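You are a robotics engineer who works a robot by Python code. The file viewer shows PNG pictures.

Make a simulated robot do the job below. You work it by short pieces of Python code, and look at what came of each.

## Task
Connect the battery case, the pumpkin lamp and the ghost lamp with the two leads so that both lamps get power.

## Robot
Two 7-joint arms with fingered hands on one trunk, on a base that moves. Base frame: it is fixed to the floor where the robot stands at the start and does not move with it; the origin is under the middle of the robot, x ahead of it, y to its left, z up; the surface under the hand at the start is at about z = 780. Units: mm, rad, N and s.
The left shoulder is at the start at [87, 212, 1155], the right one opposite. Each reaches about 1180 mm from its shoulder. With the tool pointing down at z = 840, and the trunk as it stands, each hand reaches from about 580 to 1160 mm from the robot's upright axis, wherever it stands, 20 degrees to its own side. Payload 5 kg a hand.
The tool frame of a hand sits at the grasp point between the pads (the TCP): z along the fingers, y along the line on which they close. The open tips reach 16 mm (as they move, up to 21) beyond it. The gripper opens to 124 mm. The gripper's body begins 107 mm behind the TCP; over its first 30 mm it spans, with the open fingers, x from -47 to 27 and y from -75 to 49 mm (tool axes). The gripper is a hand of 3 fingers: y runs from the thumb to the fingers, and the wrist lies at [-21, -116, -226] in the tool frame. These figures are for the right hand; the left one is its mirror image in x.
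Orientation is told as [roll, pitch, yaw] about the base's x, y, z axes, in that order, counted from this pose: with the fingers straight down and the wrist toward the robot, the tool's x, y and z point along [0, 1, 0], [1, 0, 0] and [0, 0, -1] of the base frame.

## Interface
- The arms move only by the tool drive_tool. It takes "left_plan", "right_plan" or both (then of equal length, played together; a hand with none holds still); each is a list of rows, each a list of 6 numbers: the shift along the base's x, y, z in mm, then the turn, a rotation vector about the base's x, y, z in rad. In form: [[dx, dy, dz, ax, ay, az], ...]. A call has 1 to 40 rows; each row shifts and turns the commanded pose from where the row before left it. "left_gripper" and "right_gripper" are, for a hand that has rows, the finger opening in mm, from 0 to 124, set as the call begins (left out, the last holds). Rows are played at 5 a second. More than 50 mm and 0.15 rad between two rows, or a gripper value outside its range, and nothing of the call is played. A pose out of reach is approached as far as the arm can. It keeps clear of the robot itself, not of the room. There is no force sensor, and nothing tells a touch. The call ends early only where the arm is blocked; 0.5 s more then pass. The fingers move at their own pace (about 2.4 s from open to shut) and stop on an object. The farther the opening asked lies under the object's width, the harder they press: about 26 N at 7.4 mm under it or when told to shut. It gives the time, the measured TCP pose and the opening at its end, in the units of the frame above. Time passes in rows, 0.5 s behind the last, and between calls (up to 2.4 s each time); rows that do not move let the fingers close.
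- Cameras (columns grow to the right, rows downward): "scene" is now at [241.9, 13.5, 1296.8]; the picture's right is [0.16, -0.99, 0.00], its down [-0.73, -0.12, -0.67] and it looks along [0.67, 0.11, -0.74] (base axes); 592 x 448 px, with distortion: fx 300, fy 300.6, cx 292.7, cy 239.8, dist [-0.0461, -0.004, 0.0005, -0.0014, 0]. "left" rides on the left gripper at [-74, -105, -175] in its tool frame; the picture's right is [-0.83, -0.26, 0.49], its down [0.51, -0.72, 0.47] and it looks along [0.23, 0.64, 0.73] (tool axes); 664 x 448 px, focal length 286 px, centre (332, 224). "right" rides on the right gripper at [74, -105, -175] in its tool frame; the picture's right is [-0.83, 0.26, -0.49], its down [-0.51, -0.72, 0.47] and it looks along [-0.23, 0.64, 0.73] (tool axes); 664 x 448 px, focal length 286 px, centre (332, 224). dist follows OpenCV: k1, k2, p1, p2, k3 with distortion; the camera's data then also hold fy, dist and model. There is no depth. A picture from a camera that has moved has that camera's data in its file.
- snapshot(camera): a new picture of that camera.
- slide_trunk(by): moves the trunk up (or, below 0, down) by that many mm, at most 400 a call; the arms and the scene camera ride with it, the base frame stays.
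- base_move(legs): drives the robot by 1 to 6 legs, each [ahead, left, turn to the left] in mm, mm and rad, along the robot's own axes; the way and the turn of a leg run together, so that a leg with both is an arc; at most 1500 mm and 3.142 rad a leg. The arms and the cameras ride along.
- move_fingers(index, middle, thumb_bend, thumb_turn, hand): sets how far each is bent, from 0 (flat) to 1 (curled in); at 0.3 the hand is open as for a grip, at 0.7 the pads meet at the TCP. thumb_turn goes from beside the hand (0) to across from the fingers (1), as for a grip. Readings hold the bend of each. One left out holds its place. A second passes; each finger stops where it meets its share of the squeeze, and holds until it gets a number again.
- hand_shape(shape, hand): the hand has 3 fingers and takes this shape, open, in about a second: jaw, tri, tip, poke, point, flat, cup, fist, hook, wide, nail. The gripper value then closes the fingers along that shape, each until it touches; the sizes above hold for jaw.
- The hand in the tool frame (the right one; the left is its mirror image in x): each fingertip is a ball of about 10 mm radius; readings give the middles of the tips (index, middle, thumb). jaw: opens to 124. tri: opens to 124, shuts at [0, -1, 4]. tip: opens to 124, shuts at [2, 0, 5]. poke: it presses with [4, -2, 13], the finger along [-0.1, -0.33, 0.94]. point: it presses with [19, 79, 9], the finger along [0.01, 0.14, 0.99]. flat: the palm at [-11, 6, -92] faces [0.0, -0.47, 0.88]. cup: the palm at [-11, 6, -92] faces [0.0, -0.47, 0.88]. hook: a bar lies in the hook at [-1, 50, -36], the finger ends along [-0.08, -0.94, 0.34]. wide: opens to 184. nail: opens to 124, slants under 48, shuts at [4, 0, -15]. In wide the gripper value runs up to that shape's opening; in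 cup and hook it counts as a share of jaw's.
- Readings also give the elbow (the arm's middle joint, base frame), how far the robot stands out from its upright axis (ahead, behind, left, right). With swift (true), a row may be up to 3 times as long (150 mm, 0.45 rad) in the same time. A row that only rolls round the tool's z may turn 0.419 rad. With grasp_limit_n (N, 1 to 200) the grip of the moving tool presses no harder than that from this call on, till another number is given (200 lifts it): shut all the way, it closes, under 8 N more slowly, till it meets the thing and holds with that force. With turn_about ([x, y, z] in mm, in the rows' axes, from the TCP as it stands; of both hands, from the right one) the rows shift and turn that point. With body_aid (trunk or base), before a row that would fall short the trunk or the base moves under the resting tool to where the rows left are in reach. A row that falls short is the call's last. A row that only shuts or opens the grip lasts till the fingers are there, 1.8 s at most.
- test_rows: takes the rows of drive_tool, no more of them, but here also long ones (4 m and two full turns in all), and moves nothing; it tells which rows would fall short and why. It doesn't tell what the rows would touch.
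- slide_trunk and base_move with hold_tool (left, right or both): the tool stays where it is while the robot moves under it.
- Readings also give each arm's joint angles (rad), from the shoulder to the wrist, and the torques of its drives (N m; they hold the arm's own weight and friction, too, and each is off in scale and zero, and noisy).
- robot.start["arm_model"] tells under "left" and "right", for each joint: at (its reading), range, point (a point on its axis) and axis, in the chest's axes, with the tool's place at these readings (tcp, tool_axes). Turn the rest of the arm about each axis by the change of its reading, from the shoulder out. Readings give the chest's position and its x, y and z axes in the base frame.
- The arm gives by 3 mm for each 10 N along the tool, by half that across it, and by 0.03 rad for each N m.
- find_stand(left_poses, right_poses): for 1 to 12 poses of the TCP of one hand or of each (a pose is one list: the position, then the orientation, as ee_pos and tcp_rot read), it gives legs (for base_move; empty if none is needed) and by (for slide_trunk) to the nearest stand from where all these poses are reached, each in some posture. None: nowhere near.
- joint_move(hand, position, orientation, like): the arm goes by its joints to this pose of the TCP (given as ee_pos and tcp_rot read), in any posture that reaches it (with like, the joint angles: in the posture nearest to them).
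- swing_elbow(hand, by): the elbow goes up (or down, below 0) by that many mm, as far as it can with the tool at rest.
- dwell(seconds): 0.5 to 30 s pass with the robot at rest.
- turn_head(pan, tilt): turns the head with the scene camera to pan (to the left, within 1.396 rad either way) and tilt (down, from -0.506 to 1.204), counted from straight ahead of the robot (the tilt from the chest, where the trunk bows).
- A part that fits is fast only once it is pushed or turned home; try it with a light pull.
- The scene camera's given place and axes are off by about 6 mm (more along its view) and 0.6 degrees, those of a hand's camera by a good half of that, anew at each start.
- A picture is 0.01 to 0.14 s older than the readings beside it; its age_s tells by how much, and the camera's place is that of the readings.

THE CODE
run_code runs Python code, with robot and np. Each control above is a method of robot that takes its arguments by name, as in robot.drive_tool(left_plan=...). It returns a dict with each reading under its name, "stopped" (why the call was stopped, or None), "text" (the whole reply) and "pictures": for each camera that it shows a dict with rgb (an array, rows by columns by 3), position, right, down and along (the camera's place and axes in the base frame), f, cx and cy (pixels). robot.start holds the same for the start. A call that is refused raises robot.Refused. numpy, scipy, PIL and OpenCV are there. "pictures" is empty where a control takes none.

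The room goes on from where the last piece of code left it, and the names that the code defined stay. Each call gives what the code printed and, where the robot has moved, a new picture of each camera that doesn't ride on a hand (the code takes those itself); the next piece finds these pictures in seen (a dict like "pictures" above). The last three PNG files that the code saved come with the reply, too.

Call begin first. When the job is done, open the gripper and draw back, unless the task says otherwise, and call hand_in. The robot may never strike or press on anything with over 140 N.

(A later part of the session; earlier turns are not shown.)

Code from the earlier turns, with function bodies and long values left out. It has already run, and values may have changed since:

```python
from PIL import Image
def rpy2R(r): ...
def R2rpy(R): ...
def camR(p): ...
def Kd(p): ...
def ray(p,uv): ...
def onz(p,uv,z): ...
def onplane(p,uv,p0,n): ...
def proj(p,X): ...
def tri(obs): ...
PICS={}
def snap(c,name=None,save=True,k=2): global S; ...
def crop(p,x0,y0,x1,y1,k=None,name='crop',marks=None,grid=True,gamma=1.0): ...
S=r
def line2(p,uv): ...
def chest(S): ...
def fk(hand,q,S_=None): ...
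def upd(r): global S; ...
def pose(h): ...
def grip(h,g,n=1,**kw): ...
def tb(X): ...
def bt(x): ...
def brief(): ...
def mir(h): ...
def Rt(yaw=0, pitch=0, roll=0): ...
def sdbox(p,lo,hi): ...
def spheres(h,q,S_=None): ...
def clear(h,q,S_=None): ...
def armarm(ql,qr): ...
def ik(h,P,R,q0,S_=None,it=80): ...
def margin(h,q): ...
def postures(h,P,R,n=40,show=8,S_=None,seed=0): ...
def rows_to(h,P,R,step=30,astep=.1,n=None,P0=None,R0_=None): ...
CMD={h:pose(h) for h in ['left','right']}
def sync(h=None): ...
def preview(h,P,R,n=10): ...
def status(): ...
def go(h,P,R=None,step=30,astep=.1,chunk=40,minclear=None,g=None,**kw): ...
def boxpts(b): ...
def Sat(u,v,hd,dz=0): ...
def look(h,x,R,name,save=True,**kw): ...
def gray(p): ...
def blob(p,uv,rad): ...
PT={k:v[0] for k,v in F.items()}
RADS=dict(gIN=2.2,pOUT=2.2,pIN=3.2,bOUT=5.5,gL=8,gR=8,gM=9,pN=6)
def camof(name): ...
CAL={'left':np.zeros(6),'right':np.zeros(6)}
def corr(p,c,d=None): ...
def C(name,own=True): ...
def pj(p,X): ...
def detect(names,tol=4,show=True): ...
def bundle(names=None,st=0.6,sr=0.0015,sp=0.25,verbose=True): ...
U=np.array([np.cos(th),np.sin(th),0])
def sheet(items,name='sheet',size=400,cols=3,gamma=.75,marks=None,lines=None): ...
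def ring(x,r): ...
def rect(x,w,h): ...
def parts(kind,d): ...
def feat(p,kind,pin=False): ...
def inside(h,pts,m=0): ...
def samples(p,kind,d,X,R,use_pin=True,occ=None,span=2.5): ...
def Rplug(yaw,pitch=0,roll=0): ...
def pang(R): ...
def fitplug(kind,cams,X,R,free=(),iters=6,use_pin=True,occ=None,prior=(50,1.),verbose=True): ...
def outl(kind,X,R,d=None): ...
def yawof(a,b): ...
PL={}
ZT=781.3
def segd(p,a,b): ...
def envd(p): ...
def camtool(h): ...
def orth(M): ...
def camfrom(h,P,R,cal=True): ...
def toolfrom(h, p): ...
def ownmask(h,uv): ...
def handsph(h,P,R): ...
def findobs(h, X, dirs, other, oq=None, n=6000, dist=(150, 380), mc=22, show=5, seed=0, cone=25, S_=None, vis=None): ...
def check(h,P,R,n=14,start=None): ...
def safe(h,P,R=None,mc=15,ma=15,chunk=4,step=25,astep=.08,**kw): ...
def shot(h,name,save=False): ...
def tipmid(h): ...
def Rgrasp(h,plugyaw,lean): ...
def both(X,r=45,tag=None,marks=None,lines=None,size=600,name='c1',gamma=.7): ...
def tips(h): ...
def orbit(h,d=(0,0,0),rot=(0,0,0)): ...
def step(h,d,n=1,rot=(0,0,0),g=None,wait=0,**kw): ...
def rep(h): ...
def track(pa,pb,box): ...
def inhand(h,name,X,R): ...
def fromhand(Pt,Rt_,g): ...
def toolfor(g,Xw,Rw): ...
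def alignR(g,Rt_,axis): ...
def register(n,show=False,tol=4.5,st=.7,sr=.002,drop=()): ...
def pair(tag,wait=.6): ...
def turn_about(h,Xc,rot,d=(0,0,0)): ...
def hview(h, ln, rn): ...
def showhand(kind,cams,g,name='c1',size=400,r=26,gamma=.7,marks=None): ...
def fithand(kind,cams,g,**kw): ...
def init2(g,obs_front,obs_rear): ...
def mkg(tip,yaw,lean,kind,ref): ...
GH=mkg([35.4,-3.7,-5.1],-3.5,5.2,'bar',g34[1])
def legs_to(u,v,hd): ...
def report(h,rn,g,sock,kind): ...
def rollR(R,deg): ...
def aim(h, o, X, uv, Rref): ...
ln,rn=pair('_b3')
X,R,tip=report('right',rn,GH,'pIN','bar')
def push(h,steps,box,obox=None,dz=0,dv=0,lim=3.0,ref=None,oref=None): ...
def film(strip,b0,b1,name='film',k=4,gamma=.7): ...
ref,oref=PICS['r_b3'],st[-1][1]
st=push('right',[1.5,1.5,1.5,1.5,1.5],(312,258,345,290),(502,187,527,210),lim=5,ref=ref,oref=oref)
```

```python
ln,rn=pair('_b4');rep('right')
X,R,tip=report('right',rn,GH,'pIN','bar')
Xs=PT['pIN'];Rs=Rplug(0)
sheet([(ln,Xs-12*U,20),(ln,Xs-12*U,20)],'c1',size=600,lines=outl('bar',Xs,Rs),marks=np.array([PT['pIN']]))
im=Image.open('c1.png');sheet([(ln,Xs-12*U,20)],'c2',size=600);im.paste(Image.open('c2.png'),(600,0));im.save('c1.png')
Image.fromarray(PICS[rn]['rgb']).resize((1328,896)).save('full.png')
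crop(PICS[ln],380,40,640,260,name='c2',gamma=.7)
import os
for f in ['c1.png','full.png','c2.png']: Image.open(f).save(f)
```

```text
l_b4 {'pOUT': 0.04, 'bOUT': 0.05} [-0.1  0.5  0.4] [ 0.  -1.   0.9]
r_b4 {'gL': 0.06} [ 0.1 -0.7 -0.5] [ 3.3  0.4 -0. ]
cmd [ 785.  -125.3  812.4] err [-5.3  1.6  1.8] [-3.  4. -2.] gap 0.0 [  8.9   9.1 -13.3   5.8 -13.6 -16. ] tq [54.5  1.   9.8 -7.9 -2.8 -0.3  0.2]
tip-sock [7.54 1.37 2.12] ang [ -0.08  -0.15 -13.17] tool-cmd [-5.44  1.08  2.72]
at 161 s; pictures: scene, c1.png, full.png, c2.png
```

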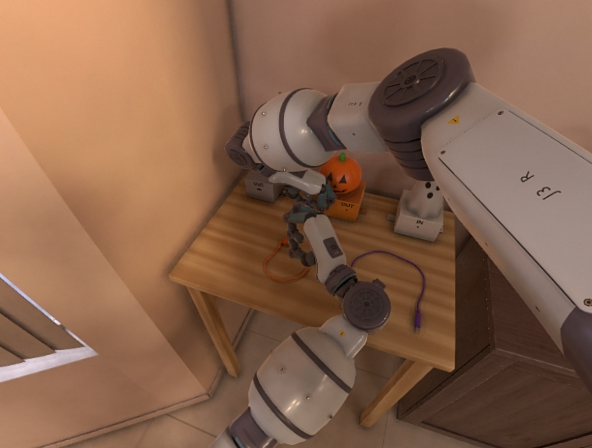

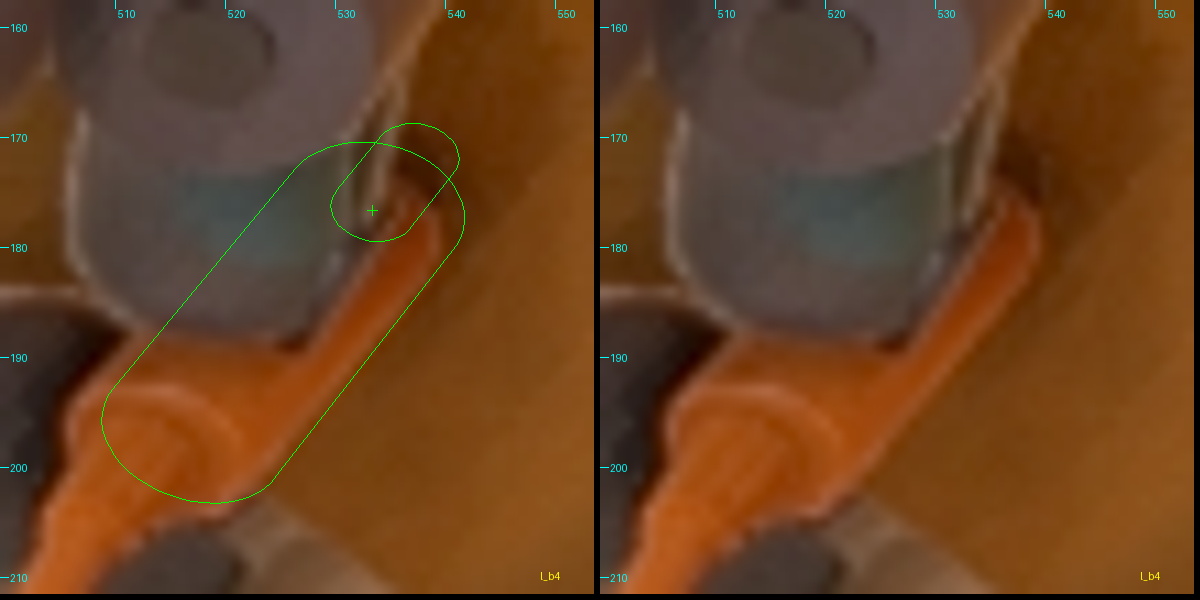

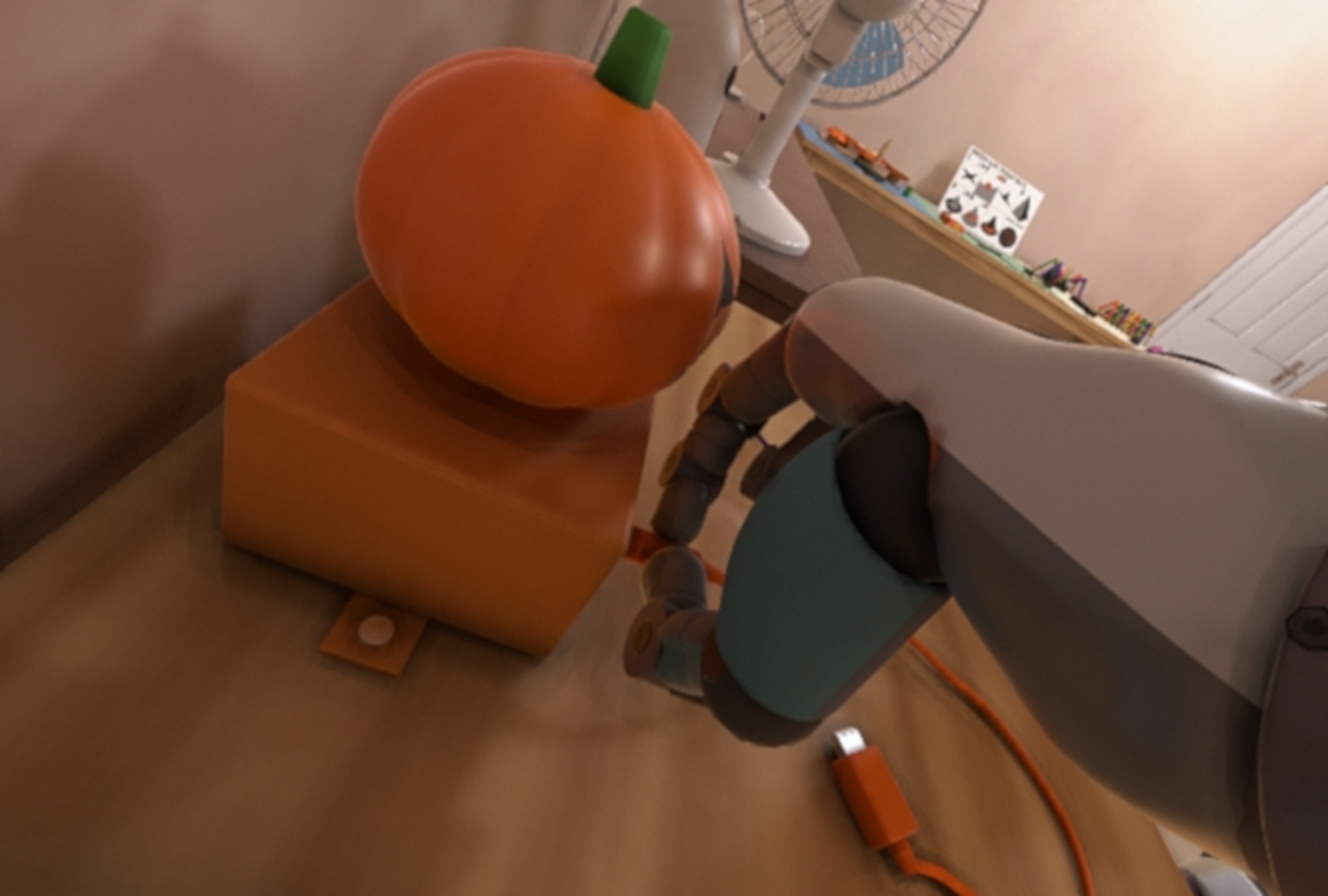

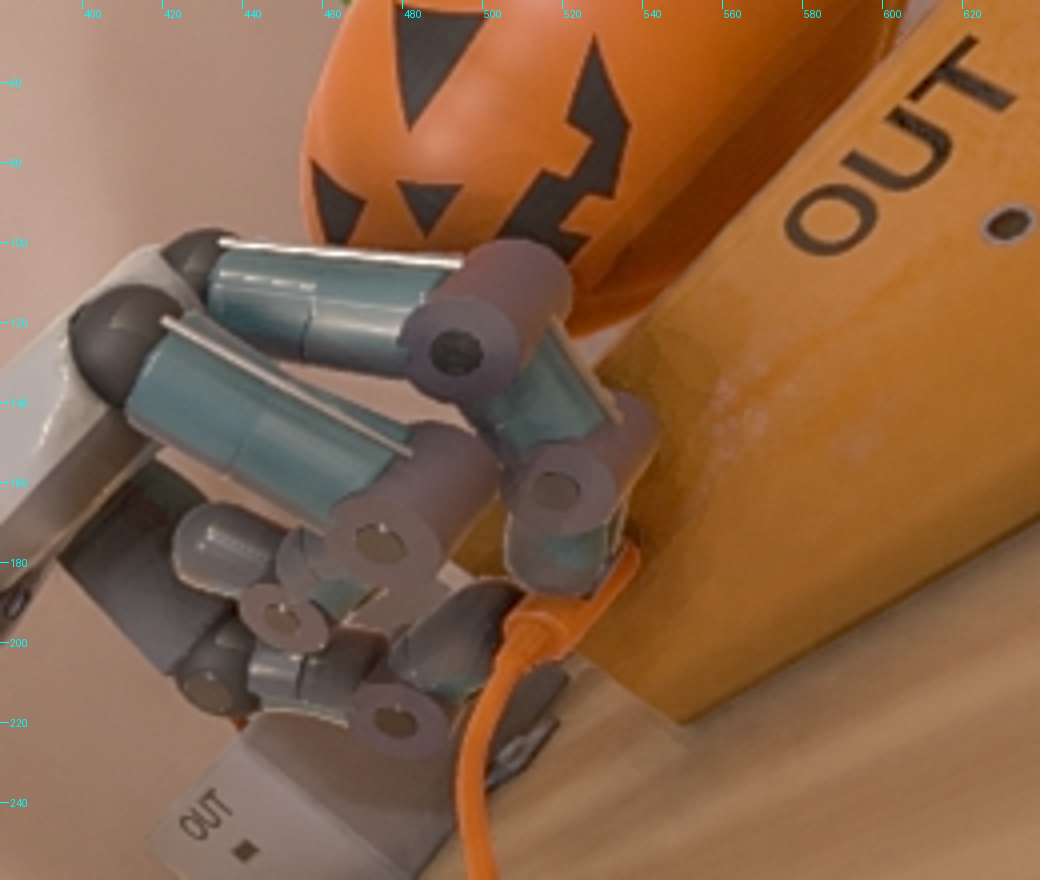

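```python
oref=PICS['l_b4']
st=push('right',[0,1.5,1.5,1.5],(318,258,345,290),(503,188,528,210),lim=9.5,ref=ref,oref=oref,dv=-1.3,dz=-1.8)
film(st,(280,240,350,300),(490,155,560,220),k=5)
```

```text
u785.0 err [-6.   1.9  3.2] plug in own [ 0.33 -0.53  0.97] obs [ 2.17 -0.24  0.93] tq [-2.7  0.2  0.1]
u786.5 err [-4.5  2.4  3. ] plug in own [ 0.56 -0.77  0.93] obs [ 3.12 -1.76  0.92] tq [-2.2  0.4  0.1]
u788.0 err [-5.6  2.5  2.6] plug in own [ 0.58 -0.7   0.91] obs [ 3.74 -2.31  0.92] tq [-2.3  0.3  0.2]
u789.5 err [-6.5  2.9  2.3] plug in own [ 0.48 -0.76  0.89] obs [ 4.67 -2.6   0.92] tq [-3.2 -0.3  0.3]
at 163 s; pictures: scene, film.png
```

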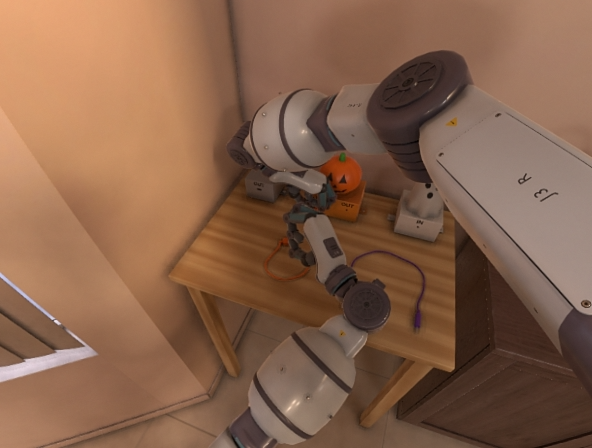

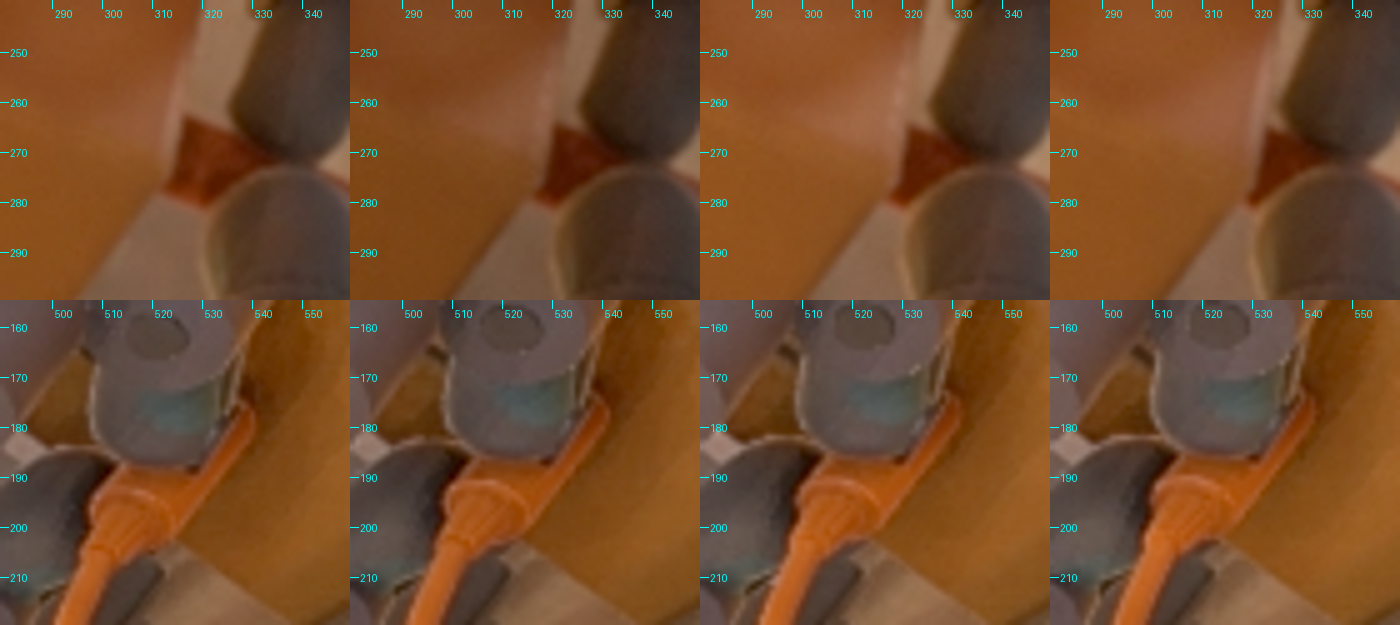

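```python
oref=st[-1][1];ref2=st[-1][0]
st=push('right',[1.5,1.5],(325,258,345,290),(507,186,532,208),lim=10.5,ref=ref2,oref=oref)
for p,po in st: print(track(ref2,p,(165,290,215,340)))
ln,rn=pair('_b5')
sheet([(ln,Xs-12*U,20),(ln,Xs-12*U,20)],'c1',size=600,lines=outl('bar',Xs,Rs),marks=np.array([PT['pIN']]))
im=Image.open('c1.png');sheet([(rn,Xs-12*U,30)],'c2',size=600);im.paste(Image.open('c2.png'),(600,0));im.save('c1.png');os.remove('c2.png')
```

```text
u791.0 err [-7.7  2.9  2.2] plug in own [0.17 0.01 0.99] obs [ 0.71 -0.03  0.98] tq [-3.7 -0.8  0.4]
u792.5 err [-5.6  3.3  2.3] plug in own [3.91 1.89 0.95] obs [-1.27  0.46  0.97] tq [-2.8 -0.1  0.1]
[0.41 0.02 0.99]
[5.64 2.06 0.99]
l_b5 {'pOUT': 0.04, 'bOUT': 0.05} [-0.3  0.4  0.6] [ 0.1 -1.6  0.6]
r_b5 {'gL': 0.06} [ 0.5 -0.5 -0.4] [2.  1.5 0.7]
at 165 s; pictures: scene, c1.png
```

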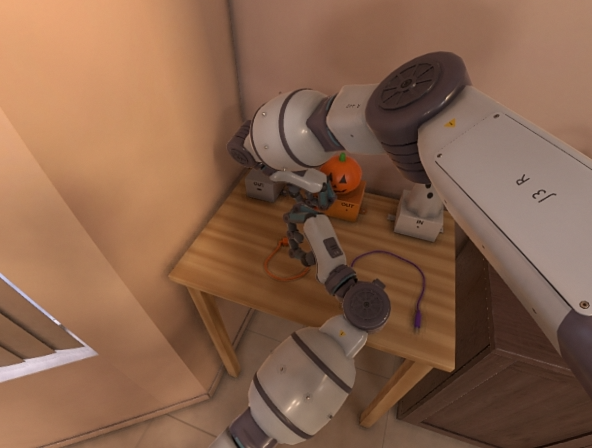

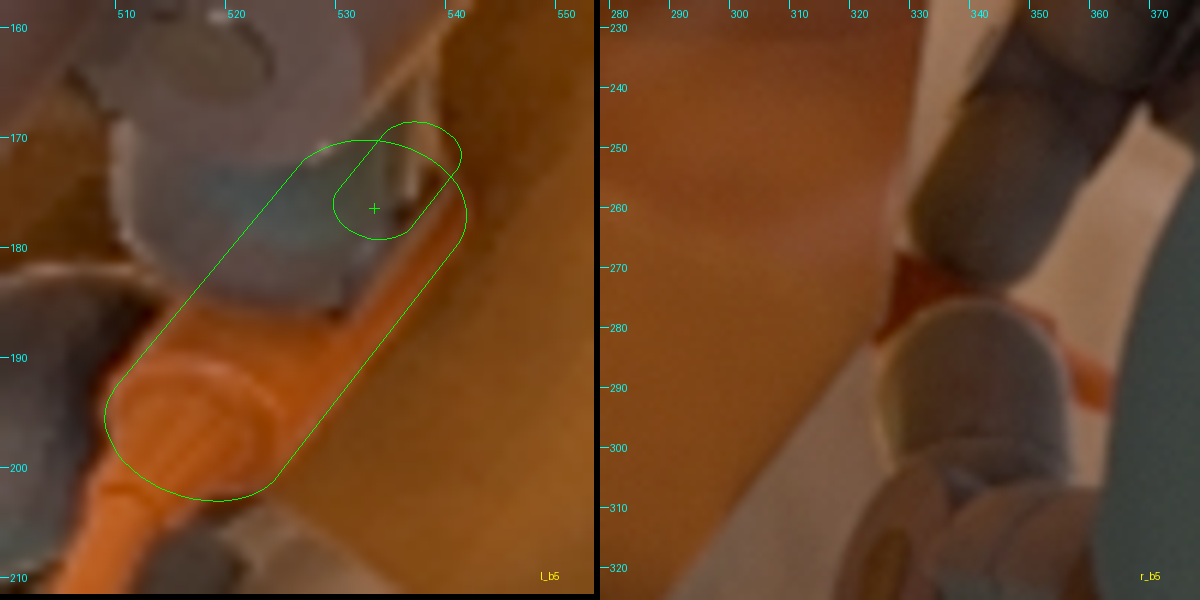

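```python
oref=PICS['l_b5'];ref2=PICS['r_b5']
st=push('right',[-3,-2.5,-1,-1],(325,258,345,290),(507,186,532,208),lim=10.5,ref=ref2,oref=oref,dv=2.3,dz=1.8)
film(st,(300,240,370,300),(490,155,560,220),k=5)
```

```text
u789.5 err [-2.8  1.5  0.9] plug in own [-0.26 -0.17  0.99] obs [-2.29  0.36  0.96] tq [-1.2  0.5 -0.2]
u787.0 err [-1.3  0.8  0.8] plug in own [-1.3  -0.18  0.95] obs [-3.52  0.35  0.94] tq [-0.6  0.9 -0.1]
u786.0 err [0.3 1.6 0.8] plug in own [-0.5  -0.32  0.91] obs [-3.65  0.69  0.93] tq [ 0.4  1.6 -0.3]
u785.0 err [1.1 1.7 1.7] plug in own [-0.45 -0.35  0.91] obs [-3.68  1.04  0.93] tq [ 0.7  1.6 -0.2]
at 168 s; pictures: scene, film.png
```

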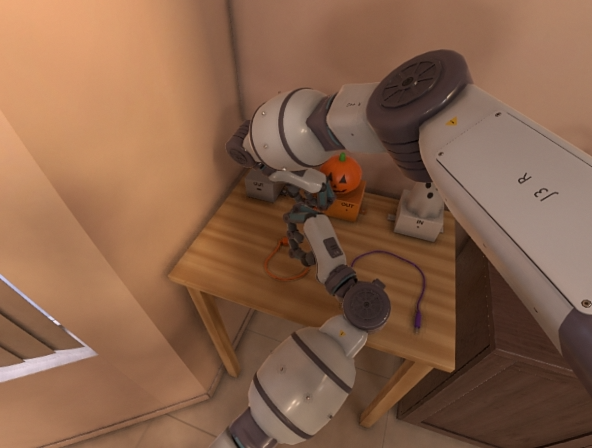

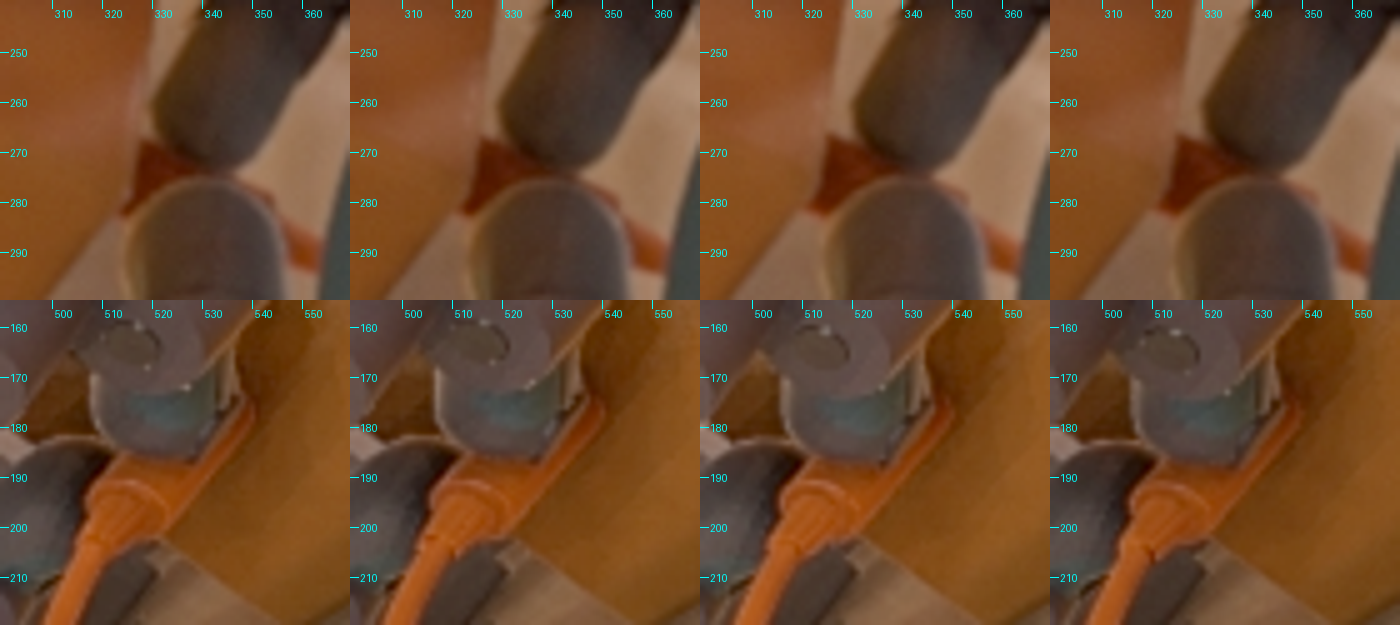

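```python
st=push('right',[2,2,2],(325,258,345,290),(507,186,532,208),lim=10.5,ref=ref2,oref=oref,dv=-2.5,dz=-1.5)
st+=push('right',[-3],(325,258,345,290),(507,186,532,208),lim=10.5,ref=ref2,oref=oref,dv=.7,dz=.7)
step('right',(0,0,0),1,g=26,wait=5);rep('right')
st.append((snap('right',None,False),snap('left',None,False)));print(track(oref,st[-1][1],(507,190,528,208)))
film(st,(300,240,370,300),(490,155,560,220),k=4)
```

```text
u787.0 err [-2.4  2.8  1.5] plug in own [-0.37 -0.03  0.93] obs [-0.8   0.27  0.97] tq [-0.1  1.6 -0.1]
u789.0 err [-4.2  2.7  1.5] plug in own [-0.27  0.02  0.93] obs [-0.39  0.32  0.97] tq [-1.2  1.   0.1]
u791.0 err [-6.   2.5  1.4] plug in own [-0.19  0.15  0.95] obs [0.5  0.26 0.96] tq [-2.   0.6  0.2]
u788.0 err [-2.   1.5  1.4] plug in own [-0.05  0.38  0.95] obs [-0.59  0.11  0.96] tq [-0.5  1.6 -0. ]
cmd [ 788.  -126.1  811.6] err [-3.   0.9  1.4] [-1.  1.  0.] gap 26.6 [  4.8  23.4 -14.5   3.4 -24.2 -15.7] tq [50.3 -2.2 10.4 -2.6 -0.8  1.3 -0.2]
[1.77 0.99 0.79]
at 172 s; pictures: scene, film.png
```

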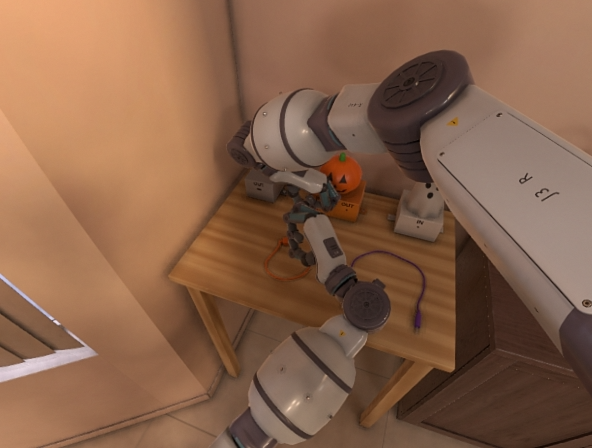

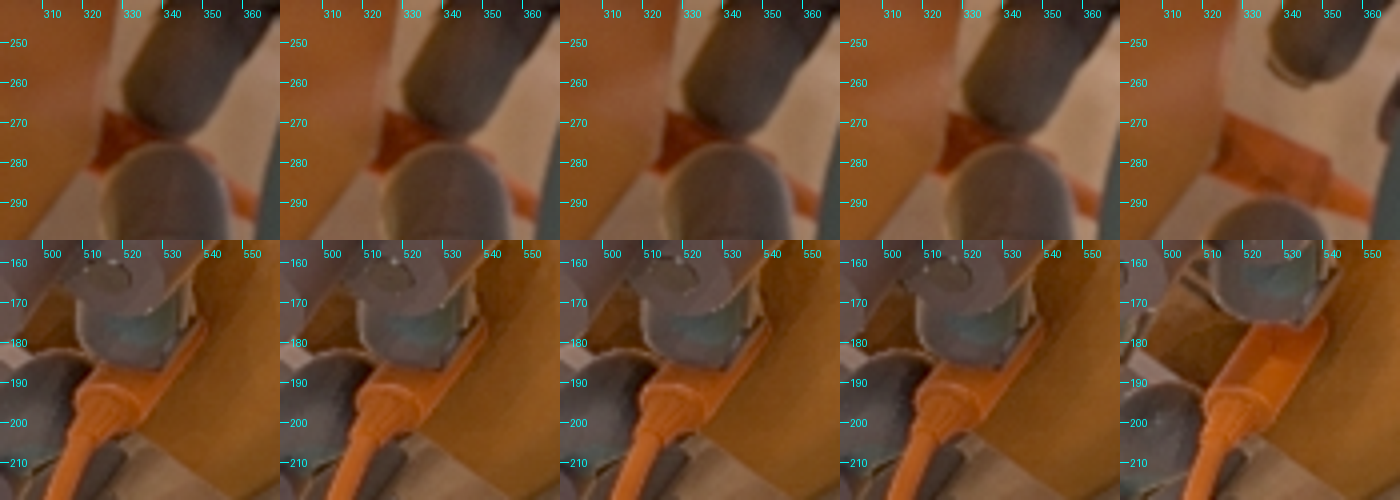

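```python
zt=tb(CMD['right'][1][:,2])
step('right',-zt*35+np.array([-8,0,0]),4);status()
ln,rn=pair('_b6')
X,R,_=fitplug('bar',[ln,rn],Xs,Rs,use_pin=False)
print(tb(X-PT['pIN']))
sheet([(ln,Xs-12*U,25),(rn,Xs-12*U,30)],'c1',size=600,lines=outl('bar',Xs,Rs))
sheet([(ln,Xs-12*U,25),(rn,Xs-12*U,30)],'c2',size=600)
Image.fromarray(PICS[ln]['rgb']).resize((1328,896)).save('full.png')
```

```text
left [628.  -93.3 874.3] gap 19.5 elb [ 101. -107.  771.] q [ 0.69 -0.01 -0.83  1.78 -1.49 -1.43  0.9 ] m0.39 (39, 'table', 3)
right [ 773.3 -117.   846.1] gap 26.6 elb [ 567. -308. 1231.] q [ 2.09 -0.   -2.24  0.95 -1.44  1.91 -0.24] m0.10 (16, 'pumpkin', 6)
aa 61 t 173.6
l_b6 {'pOUT': 0.12, 'bOUT': 0.09, 'pN': 0.24} [-0.4 -0.5  0.3] [ 0.9 -1.7  0.8]
r_b6 {'gL': 0.02} [-0.1 -0.1 -0.1] [ 0.5 -0.4 -0.3]
bar front [ 807.69 -121.45  820.37] ang [ 2.23  3.05 -0.06] {} [(82, 0.08), (61, 0.27)]
[ 0.663  0.584 -0.221]
at 174 s; pictures: scene, c1.png, c2.png, full.png
```

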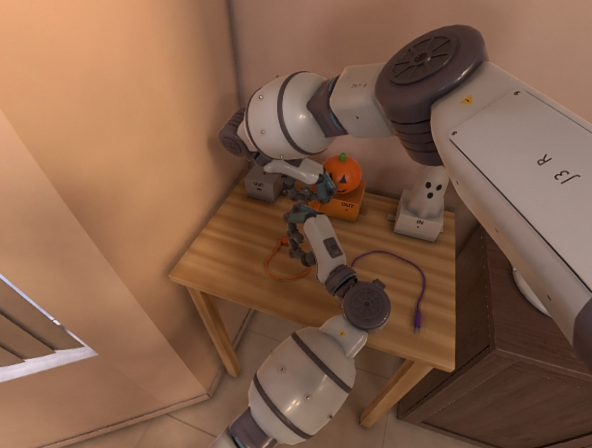

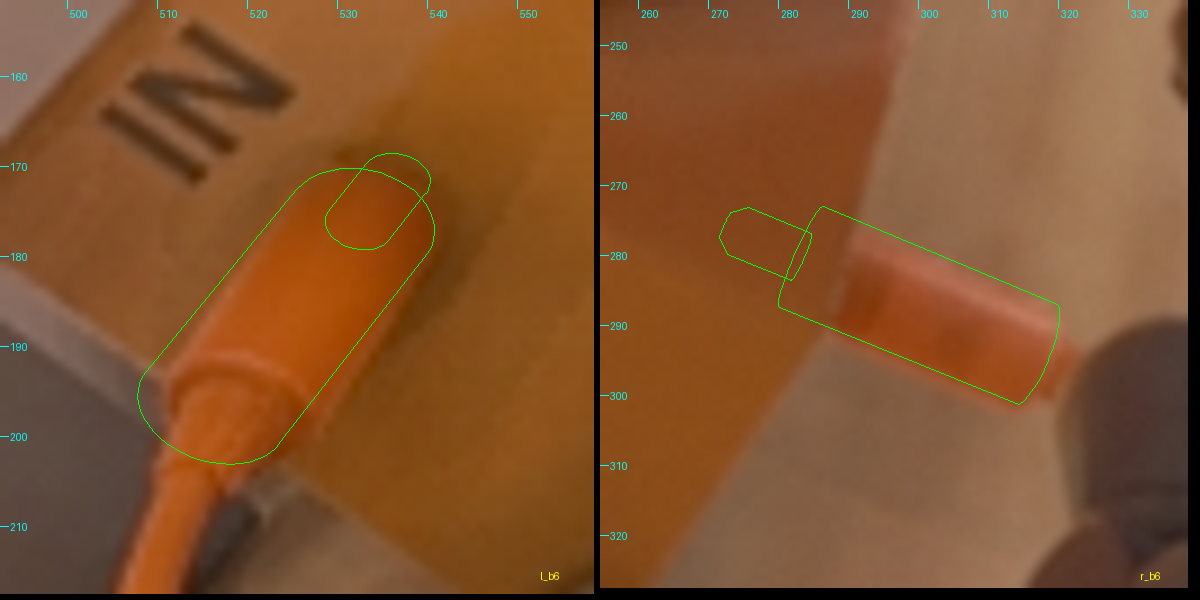

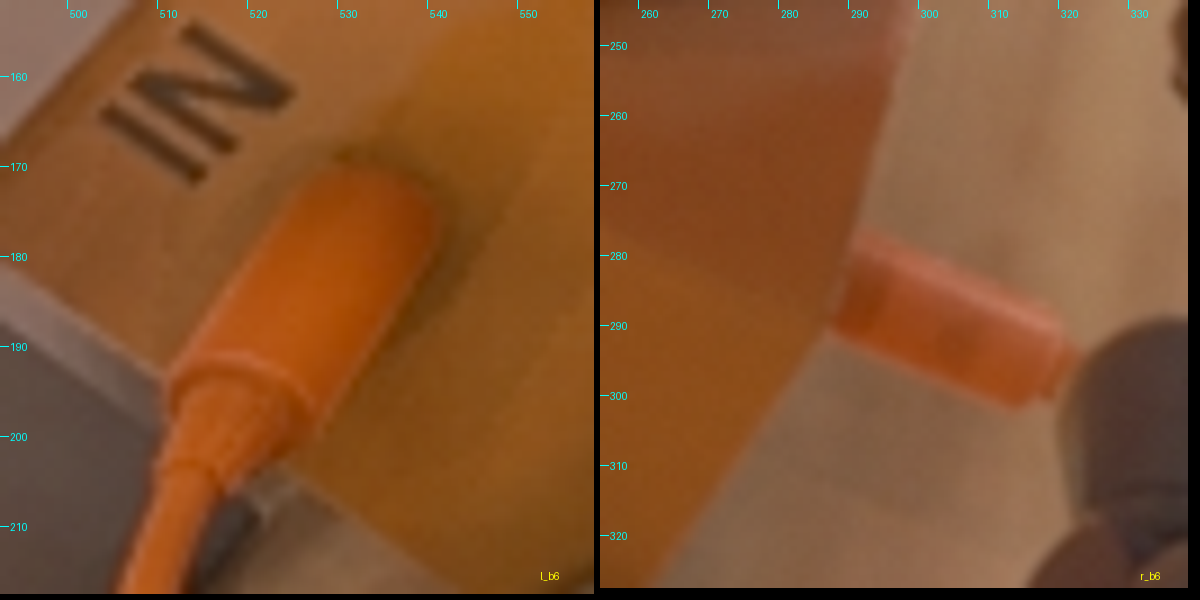

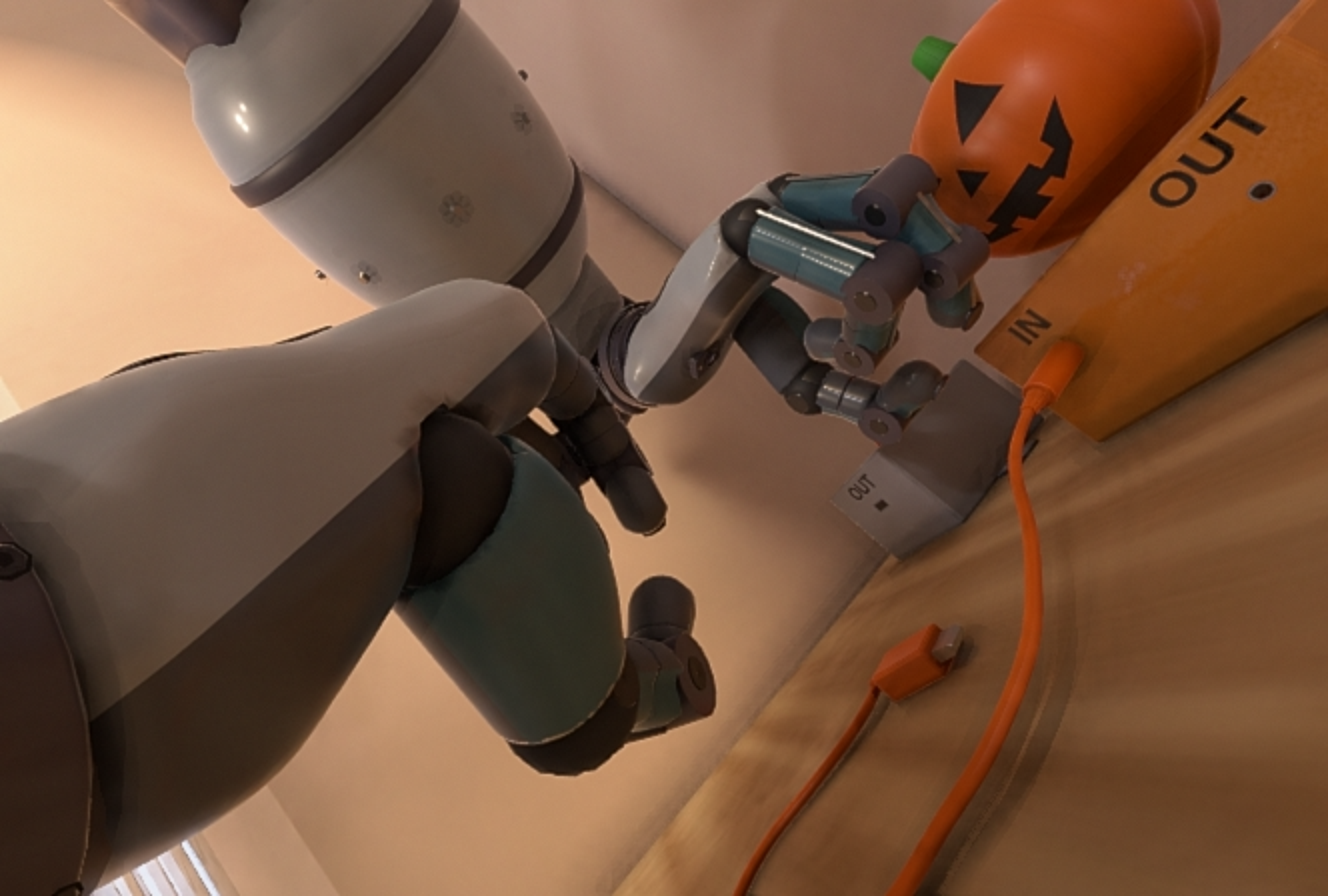

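```python
RADS.pop('pIN')
safe('left',bt([530,-60,870]),Rt(0,30),chunk=2)
sync('right')
safe('right',bt([715,-140,870]),Rt(-90,5),mc=12)
ln,rn=pair('_c1')
u0=onz(C('l_b6'),(457,330),787);print(tb(u0))
Xf,e=tri([(C('l_b6'),(470.5,322)),(C('r_b4'),(427,377))]);Xr,e2=tri([(C('l_b6'),(441,343)),(C('r_b4'),(447,420))]);print(tb(Xf),tb(Xr),e,e2)
nb=['l_b6',ln,rn,'r_b6']
X,R,_=fitplug('usb',nb,Xf,Rplug(yawof(Xf,Xr)));PL['usb']=(X,R)
sheet([(n,X-10*R[:,0],30) for n in nb],'c1',lines=outl('usb',X,R))
Image.fromarray(PICS[ln]['rgb']).resize((1328,896)).save('full.png')
```

```text
left ok [530.9 -60.5 870.5] (89, 'table', 8) aa 108 m0.15 elb [-41. 177. 859.]
right ok [ 716.4 -140.   870.2] (72, 'pumpkin', 6) aa 104 m0.30 elb [ 602. -408. 1298.]
l_c1 {'gIN': 0.1, 'pOUT': 0.03, 'bOUT': 0.11, 'gL': 0.08, 'gM': 0.01} [ 0.3 -0.   0.3] [ 0.2  1.  -0.4]
r_c1 {'gL': 0.03} [ 0.3 -0.1 -0. ] [0.3 0.8 0.6]
[676.967 -80.633 787.   ]
[681.216 -96.467 787.855] [665.532 -69.975 786.802] [array([-0.7,  0.3]), array([-0.7, -0.4])] [array([ 1.7, -0.3]), array([1.9, 1. ])]
usb front [680.03 -94.03 787.5 ] ang [-68.12   0.33   1.14] {} [(88, 0.19), (72, 0.25), (148, 0.13), (118, 0.19)]
at 182 s; pictures: scene, c1.png, full.png
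```

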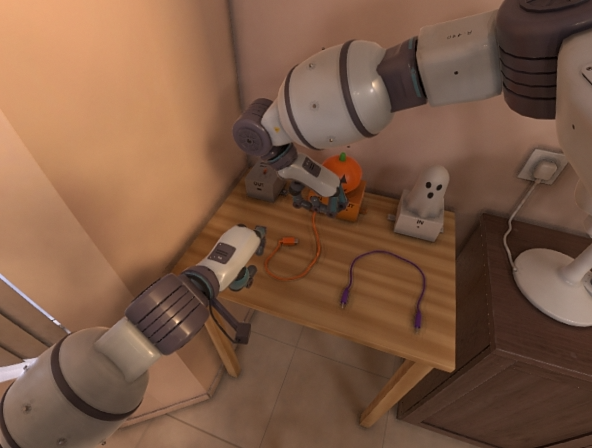

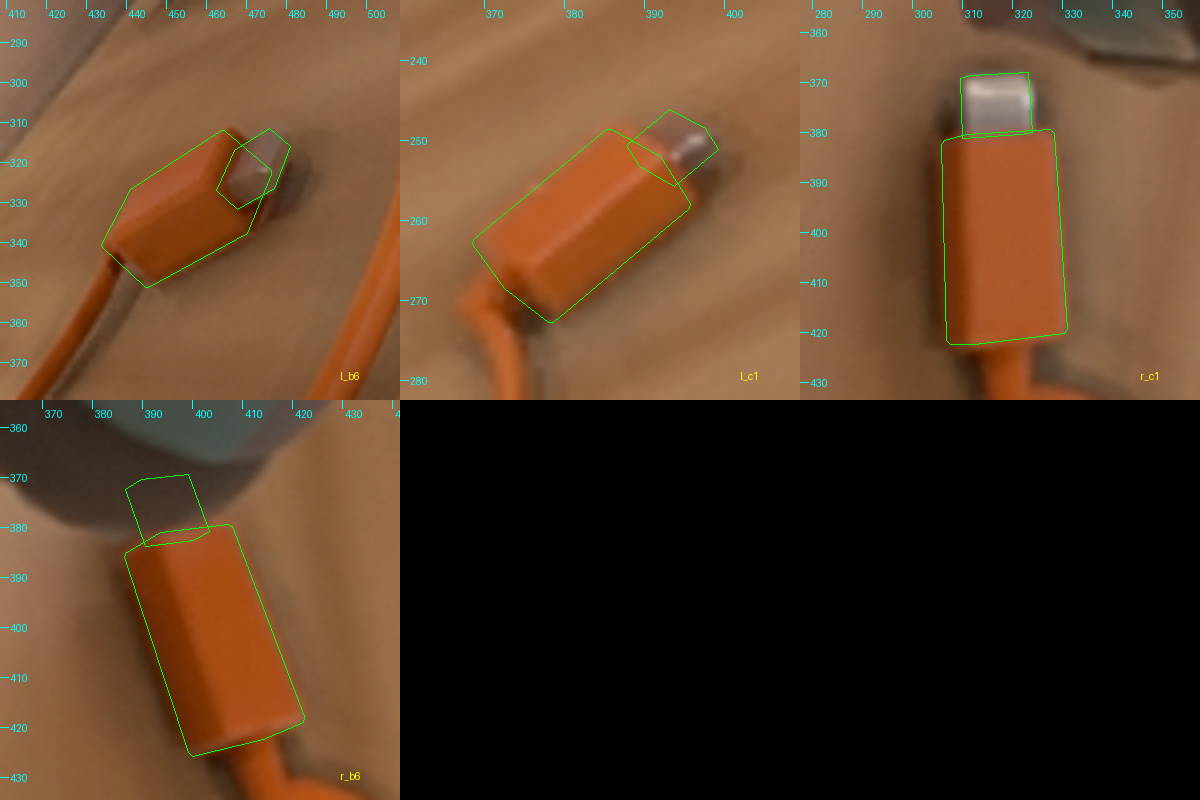

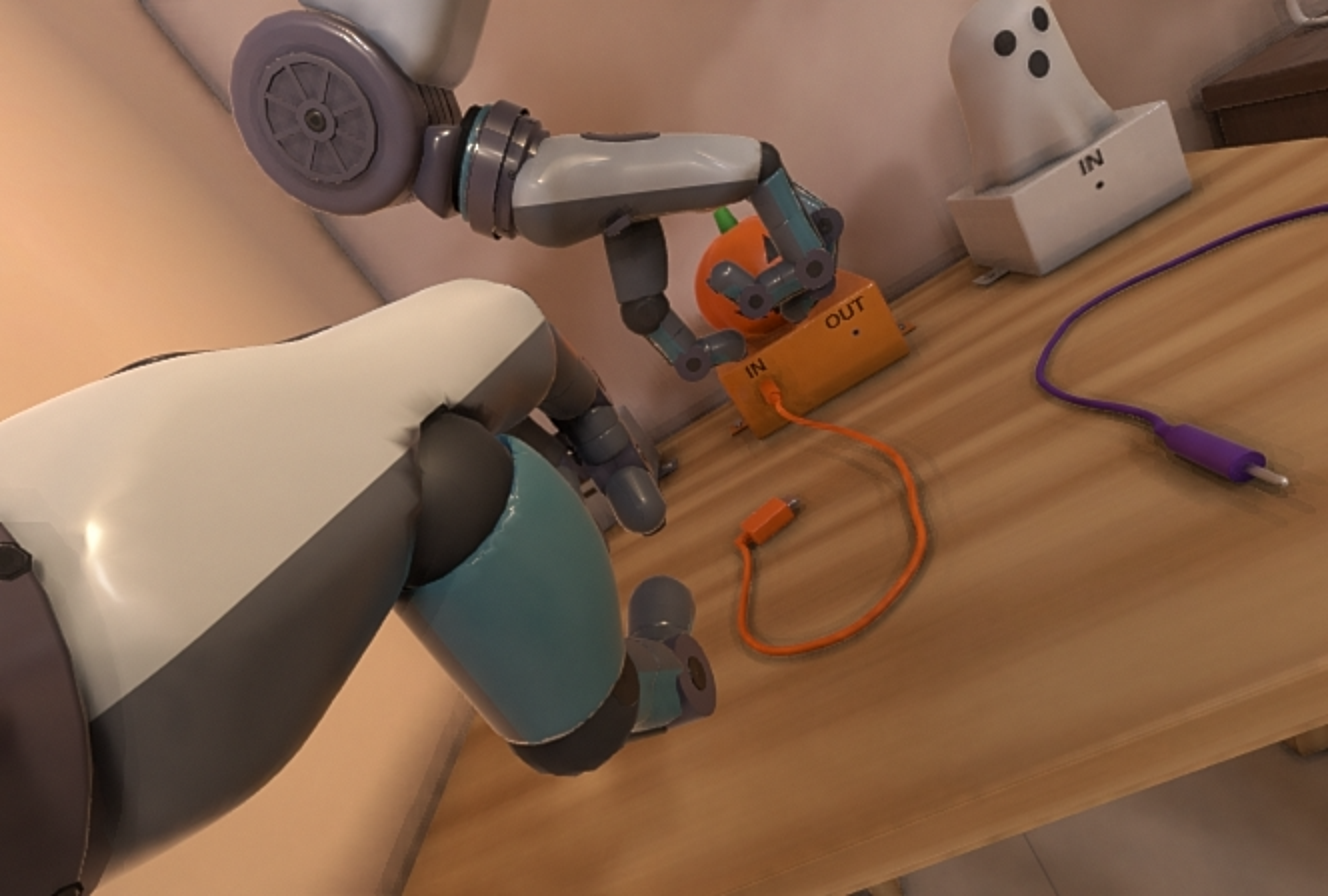

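```python
grip('left',27,4);print(S['left_fingertips'],S['left_finger_gap'])
X,R=PL['usb'];G=X-20*R[:,0];Rg=Rgrasp('left',pang(R)[0],12)
Pg=np.array([G[0],G[1],ZT+11.5])-Rg@tipmid('left');print(tb(Pg))
postures('left',Pg,Rg,show=4)
gU=((X-Pg)@Rg,Rg.T@R);Pi,Ri=toolfor(gU,PT['bOUT'],Rplug(0));print(tb(Pi))
o=postures('left',Pi,Ri,show=8)
ql=o[0][0]
Ssave=S['right_joint angles']
for q0 in [Ssave,[0.7,0.5,-0.6,2.0,-0.3,-0.8,0.5]]:
    S['right_joint angles']=q0;print('start',q0)
    ob=findobs('right',PT['bOUT']-10*U,[-.85,-.5,.1],[(Pi,Ri),(Pi-40*U,Ri)],ql,cone=10,dist=(170,380),n=9000,mc=25,show=6)
S['right_joint angles']=Ssave
```

```text
[[-4.2, 23.8, -14.2], [13.9, -5.3, -57.2], [-3.3, -24.1, -17.3]] 27.1
[672.575 -75.046 776.615]
   [ 0.96  0.31 -0.65  1.84  0.27 -1.4   0.8 ] m0.61 (17, 'table', 8) elb [149.  82. 835.]
   [ 0.98  0.34 -0.69  1.84  0.29 -1.39  0.83] m0.62 (17, 'table', 8) elb [151.  96. 843.]
   [ 1.01  0.37 -0.72  1.84  0.31 -1.38  0.87] m0.63 (17, 'table', 8) elb [153. 110. 852.]
   [ 1.25  0.54 -1.07  1.84  0.45 -1.27  1.16] m0.68 (16, 'table', 8) elb [180. 198. 939.]
[786.517  57.078 810.163]
   [ 1.15 -0.15 -0.28  1.31 -0.56 -1.72  1.41] m0.25 (10, 'bat', 6) elb [302. -78. 883.]
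   [ 1.15 -0.16 -0.27  1.31 -0.57 -1.71  1.4 ] m0.24 (10, 'bat', 6) elb [302. -81. 883.]
   [ 1.14 -0.19 -0.22  1.31 -0.62 -1.69  1.37] m0.21 (10, 'bat', 6) elb [304. -95. 883.]
   [ 1.24  0.05 -0.59  1.31 -0.21 -1.81  1.64] m0.20 (10, 'bat', 6) elb [300.  16. 906.]
   [ 1.35  0.18 -0.83  1.31  0.05 -1.82  1.82] m0.18 (10, 'bat', 6) elb [305.  76. 945.]
   [ 1.61  0.32 -1.3   1.31  0.5  -1.74  2.13] m0.27 (0, 'lwall', 15) elb [ 325.  146. 1043.]
   [ 1.12 -0.27 -0.12  1.31 -0.73 -1.64  1.3 ] m0.13 (10, 'bat', 6) elb [ 307. -130.  885.]
   [ 1.69  0.34 -1.43  1.31  0.61 -1.7   2.2 ] m0.31 (-9, 'lwall', 15) elb [ 332.  157. 1073.]
start [2.231, 0.229, -2.155, 1.435, -1.426, 1.709, -0.045]
start [0.7, 0.5, -0.6, 2.0, -0.3, -0.8, 0.5]
0 sc251 tcp [ 737. -206.  873.] z [ 0.81 -0.13 -0.57] D352 uv [110.  69.] dir [-0.77 -0.62  0.14] aa31 (32, 'table', 18) q [ 0.61  0.29 -0.5   2.05 -0.86 -0.97  0.59]
1 sc354 tcp [ 760. -194.  841.] z [ 0.65 -0.07 -0.75] D372 uv [257.  73.] dir [-0.66 -0.72  0.19] aa47 (28, 'pumpkin', 6) q [ 0.87  0.59 -0.68  2.02 -0.14 -1.04  0.3 ]
at 184 s; pictures: scene
```

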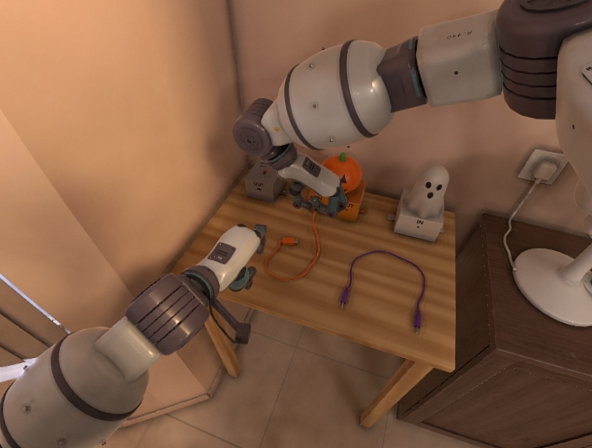

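```python
safe('right',bt([640,-260,960]),Rt(-80,5))
safe('right',bt([560,-380,1020]),Rt(-45,10))
def jcheck(h,q1,n=16):
    q0=np.array(S[h+'_joint angles']);o='left' if h=='right' else 'right'
    for t in np.linspace(0,1,n+1)[1::2]:
        q=q0+(np.array(q1)-q0)*t;qs={h:q,o:np.array(S[o+'_joint angles'])}
        print(' %.2f'%t,tb(fk(h,q)[0]).round(),clear(h,q),'aa',armarm(qs['left'],qs['right'])[0])
Pn,Rn=bt([600,-420,1020]),Rt(25,45)
qn,ok=ik('right',Pn,Rn,[0.9,0.6,-0.7,2.0,-0.2,-0.9,0.5]);print(qn,ok,margin('right',qn));jcheck('right',qn)
```

```text
right ok [ 642.5 -261.1  958.5] (183, 'ghostb', 6) aa 138 m0.27 elb [ 593. -545. 1384.]
right ok [ 563.1 -377.8 1019.4] (197, 'fan', 14) aa 221 m0.00 elb [ 540. -689. 1426.]
[ 0.579 -0.381  0.583  2.493  0.486 -1.176 -0.964] False 0.020000000000000018
 0.06 [ 480. -294.  988.] (190, 'fan', 14) aa 143
 0.19 [ 268. -162. 1010.] (183, 'fanm', 14) aa 25
 0.31 [  88. -103. 1166.] (144, 'fanm', 14) aa 103
 0.44 [  57. -114. 1399.] (173, 'fanm', 14) aa 155
 0.56 [ 209. -169. 1576.] (165, 'table', 14) aa 191
 0.69 [ 463. -240. 1583.] (67, 'table', 14) aa 154
 0.81 [ 672. -314. 1399.] (67, 'table', 14) aa 137
 0.94 [ 723. -384. 1115.] (135, 'table', 17) aa 164
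at 189 s; pictures: scene
```

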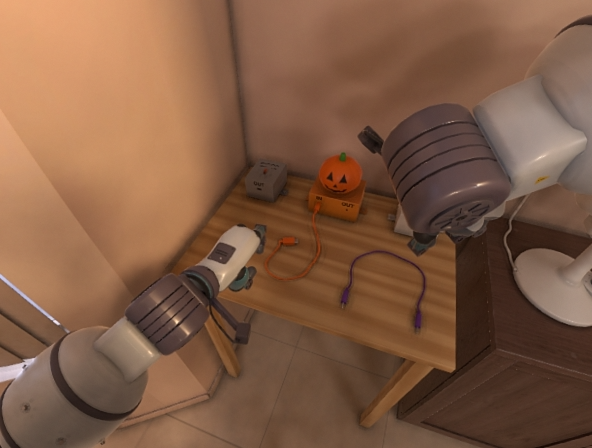

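```python
Ssave=S['right_joint angles'];S_=Sat(-40,-410,22)
qL,ok=ik('left',Pi,Ri,ql,S_);print(qL,ok,clear('left',qL,S_))
o=postures('left',Pi,Ri,show=8,S_=S_)
for q0 in [[1.46,0.97,-1.22,1.69,-1.36,1.09,2.08]]:
    S['right_joint angles']=q0;print('start',q0)
    ob=findobs('right',PT['bOUT']-10*U,[-.75,-.65,.2],[(Pi,Ri),(Pi-40*U,Ri)],o[0][0],cone=12,dist=(200,400),n=12000,mc=25,show=8,S_=S_)
S['right_joint angles']=Ssave
```

```text
[ 1.241 -0.107 -0.229  1.163 -0.514 -1.628  1.395] True (10, 'bat', 6)
   [ 1.96  0.32 -1.89  1.16 -2.16  1.4  -0.87] m0.60 (10, 'bat', 6) elb [ 332.   97. 1179.]
   [ 1.25 -0.06 -0.31  1.16 -0.43 -1.65  1.44] m0.34 (10, 'bat', 6) elb [293. -88. 913.]
   [ 1.57  0.3  -1.14  1.16  0.38 -1.67  1.95] m0.34 (10, 'bat', 6) elb [ 296.   73. 1026.]
   [ 1.51  0.27 -1.03  1.16  0.29 -1.69  1.9 ] m0.32 (10, 'bat', 6) elb [ 293.   60. 1006.]
   [ 1.25 -0.08 -0.27  1.16 -0.48 -1.64  1.42] m0.32 (10, 'bat', 6) elb [295. -98. 912.]
   [ 1.43  0.21 -0.86  1.16  0.12 -1.71  1.79] m0.30 (10, 'bat', 6) elb [289.  34. 976.]
   [ 1.39  0.17 -0.74  1.16  0.01 -1.71  1.72] m0.30 (10, 'bat', 6) elb [288.  13. 958.]
   [ 1.23 -0.15 -0.16  1.16 -0.58 -1.6   1.36] m0.25 (10, 'bat', 6) elb [ 299. -125.  910.]
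start [1.46, 0.97, -1.22, 1.69, -1.36, 1.09, 2.08]
0 sc194 tcp [593.  61. 867.] z [ 0.58  0.8  -0.15] D301 uv [ 59. 403.] dir [-0.67 -0.7   0.25] aa54 (44, 'table', 5) q [ 1.54  0.46 -1.45  1.74 -2.3   0.47  1.41]
1 sc234 tcp [552.  24. 964.] z [0.49 0.52 0.7 ] D349 uv [78. 52.] dir [-0.74 -0.65  0.14] aa39 (38, 'table', 19) q [ 0.72  0.16 -0.73  1.83 -2.69  0.1   0.3 ]
2 sc237 tcp [604.  52. 897.] z [ 0.7   0.68 -0.22] D331 uv [121. 394.] dir [-0.7  -0.66  0.27] aa37 (87, 'table', 5) q [ 1.5   0.46 -1.37  1.8  -2.51  0.53  1.86]
3 sc240 tcp [625.  48. 869.] z [ 0.64  0.76 -0.06] D298 uv [122. 359.] dir [-0.63 -0.76  0.19] aa32 (38, 'table', 5) q [ 1.49  0.49 -1.42  1.73 -2.49  0.38  1.55]
4 sc245 tcp [590. -13. 933.] z [0.55 0.84 0.04] D348 uv [ 52. 392.] dir [-0.59 -0.8   0.14] aa40 (55, 'fan', 14) q [ 1.73  0.67 -1.76  1.85 -1.86 -0.23  1.35]
5 sc253 tcp [574.  21. 892.] z [ 0.59  0.8  -0.09] D351 uv [ 76. 348.] dir [-0.64 -0.72  0.28] aa66 (61, 'table', 5) q [ 1.52  0.54 -1.44  1.9  -2.48  0.53  1.5 ]
6 sc253 tcp [574.  21. 864.] z [ 0.64  0.72 -0.26] D356 uv [114. 402.] dir [-0.67 -0.68  0.3 ] aa63 (46, 'table', 6) q [ 1.57  0.49 -1.47  1.87 -2.41  0.72  1.58]
7 sc255 tcp [543.   7. 869.] z [ 0.63  0.77 -0.09] D383 uv [ 79. 376.] dir [-0.69 -0.69  0.22] aa103 (37, 'table', 5) q [ 1.48  0.54 -1.47  1.97 -2.69  0.63  1.65]
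at 189 s; pictures: none, as the robot has not moved
```

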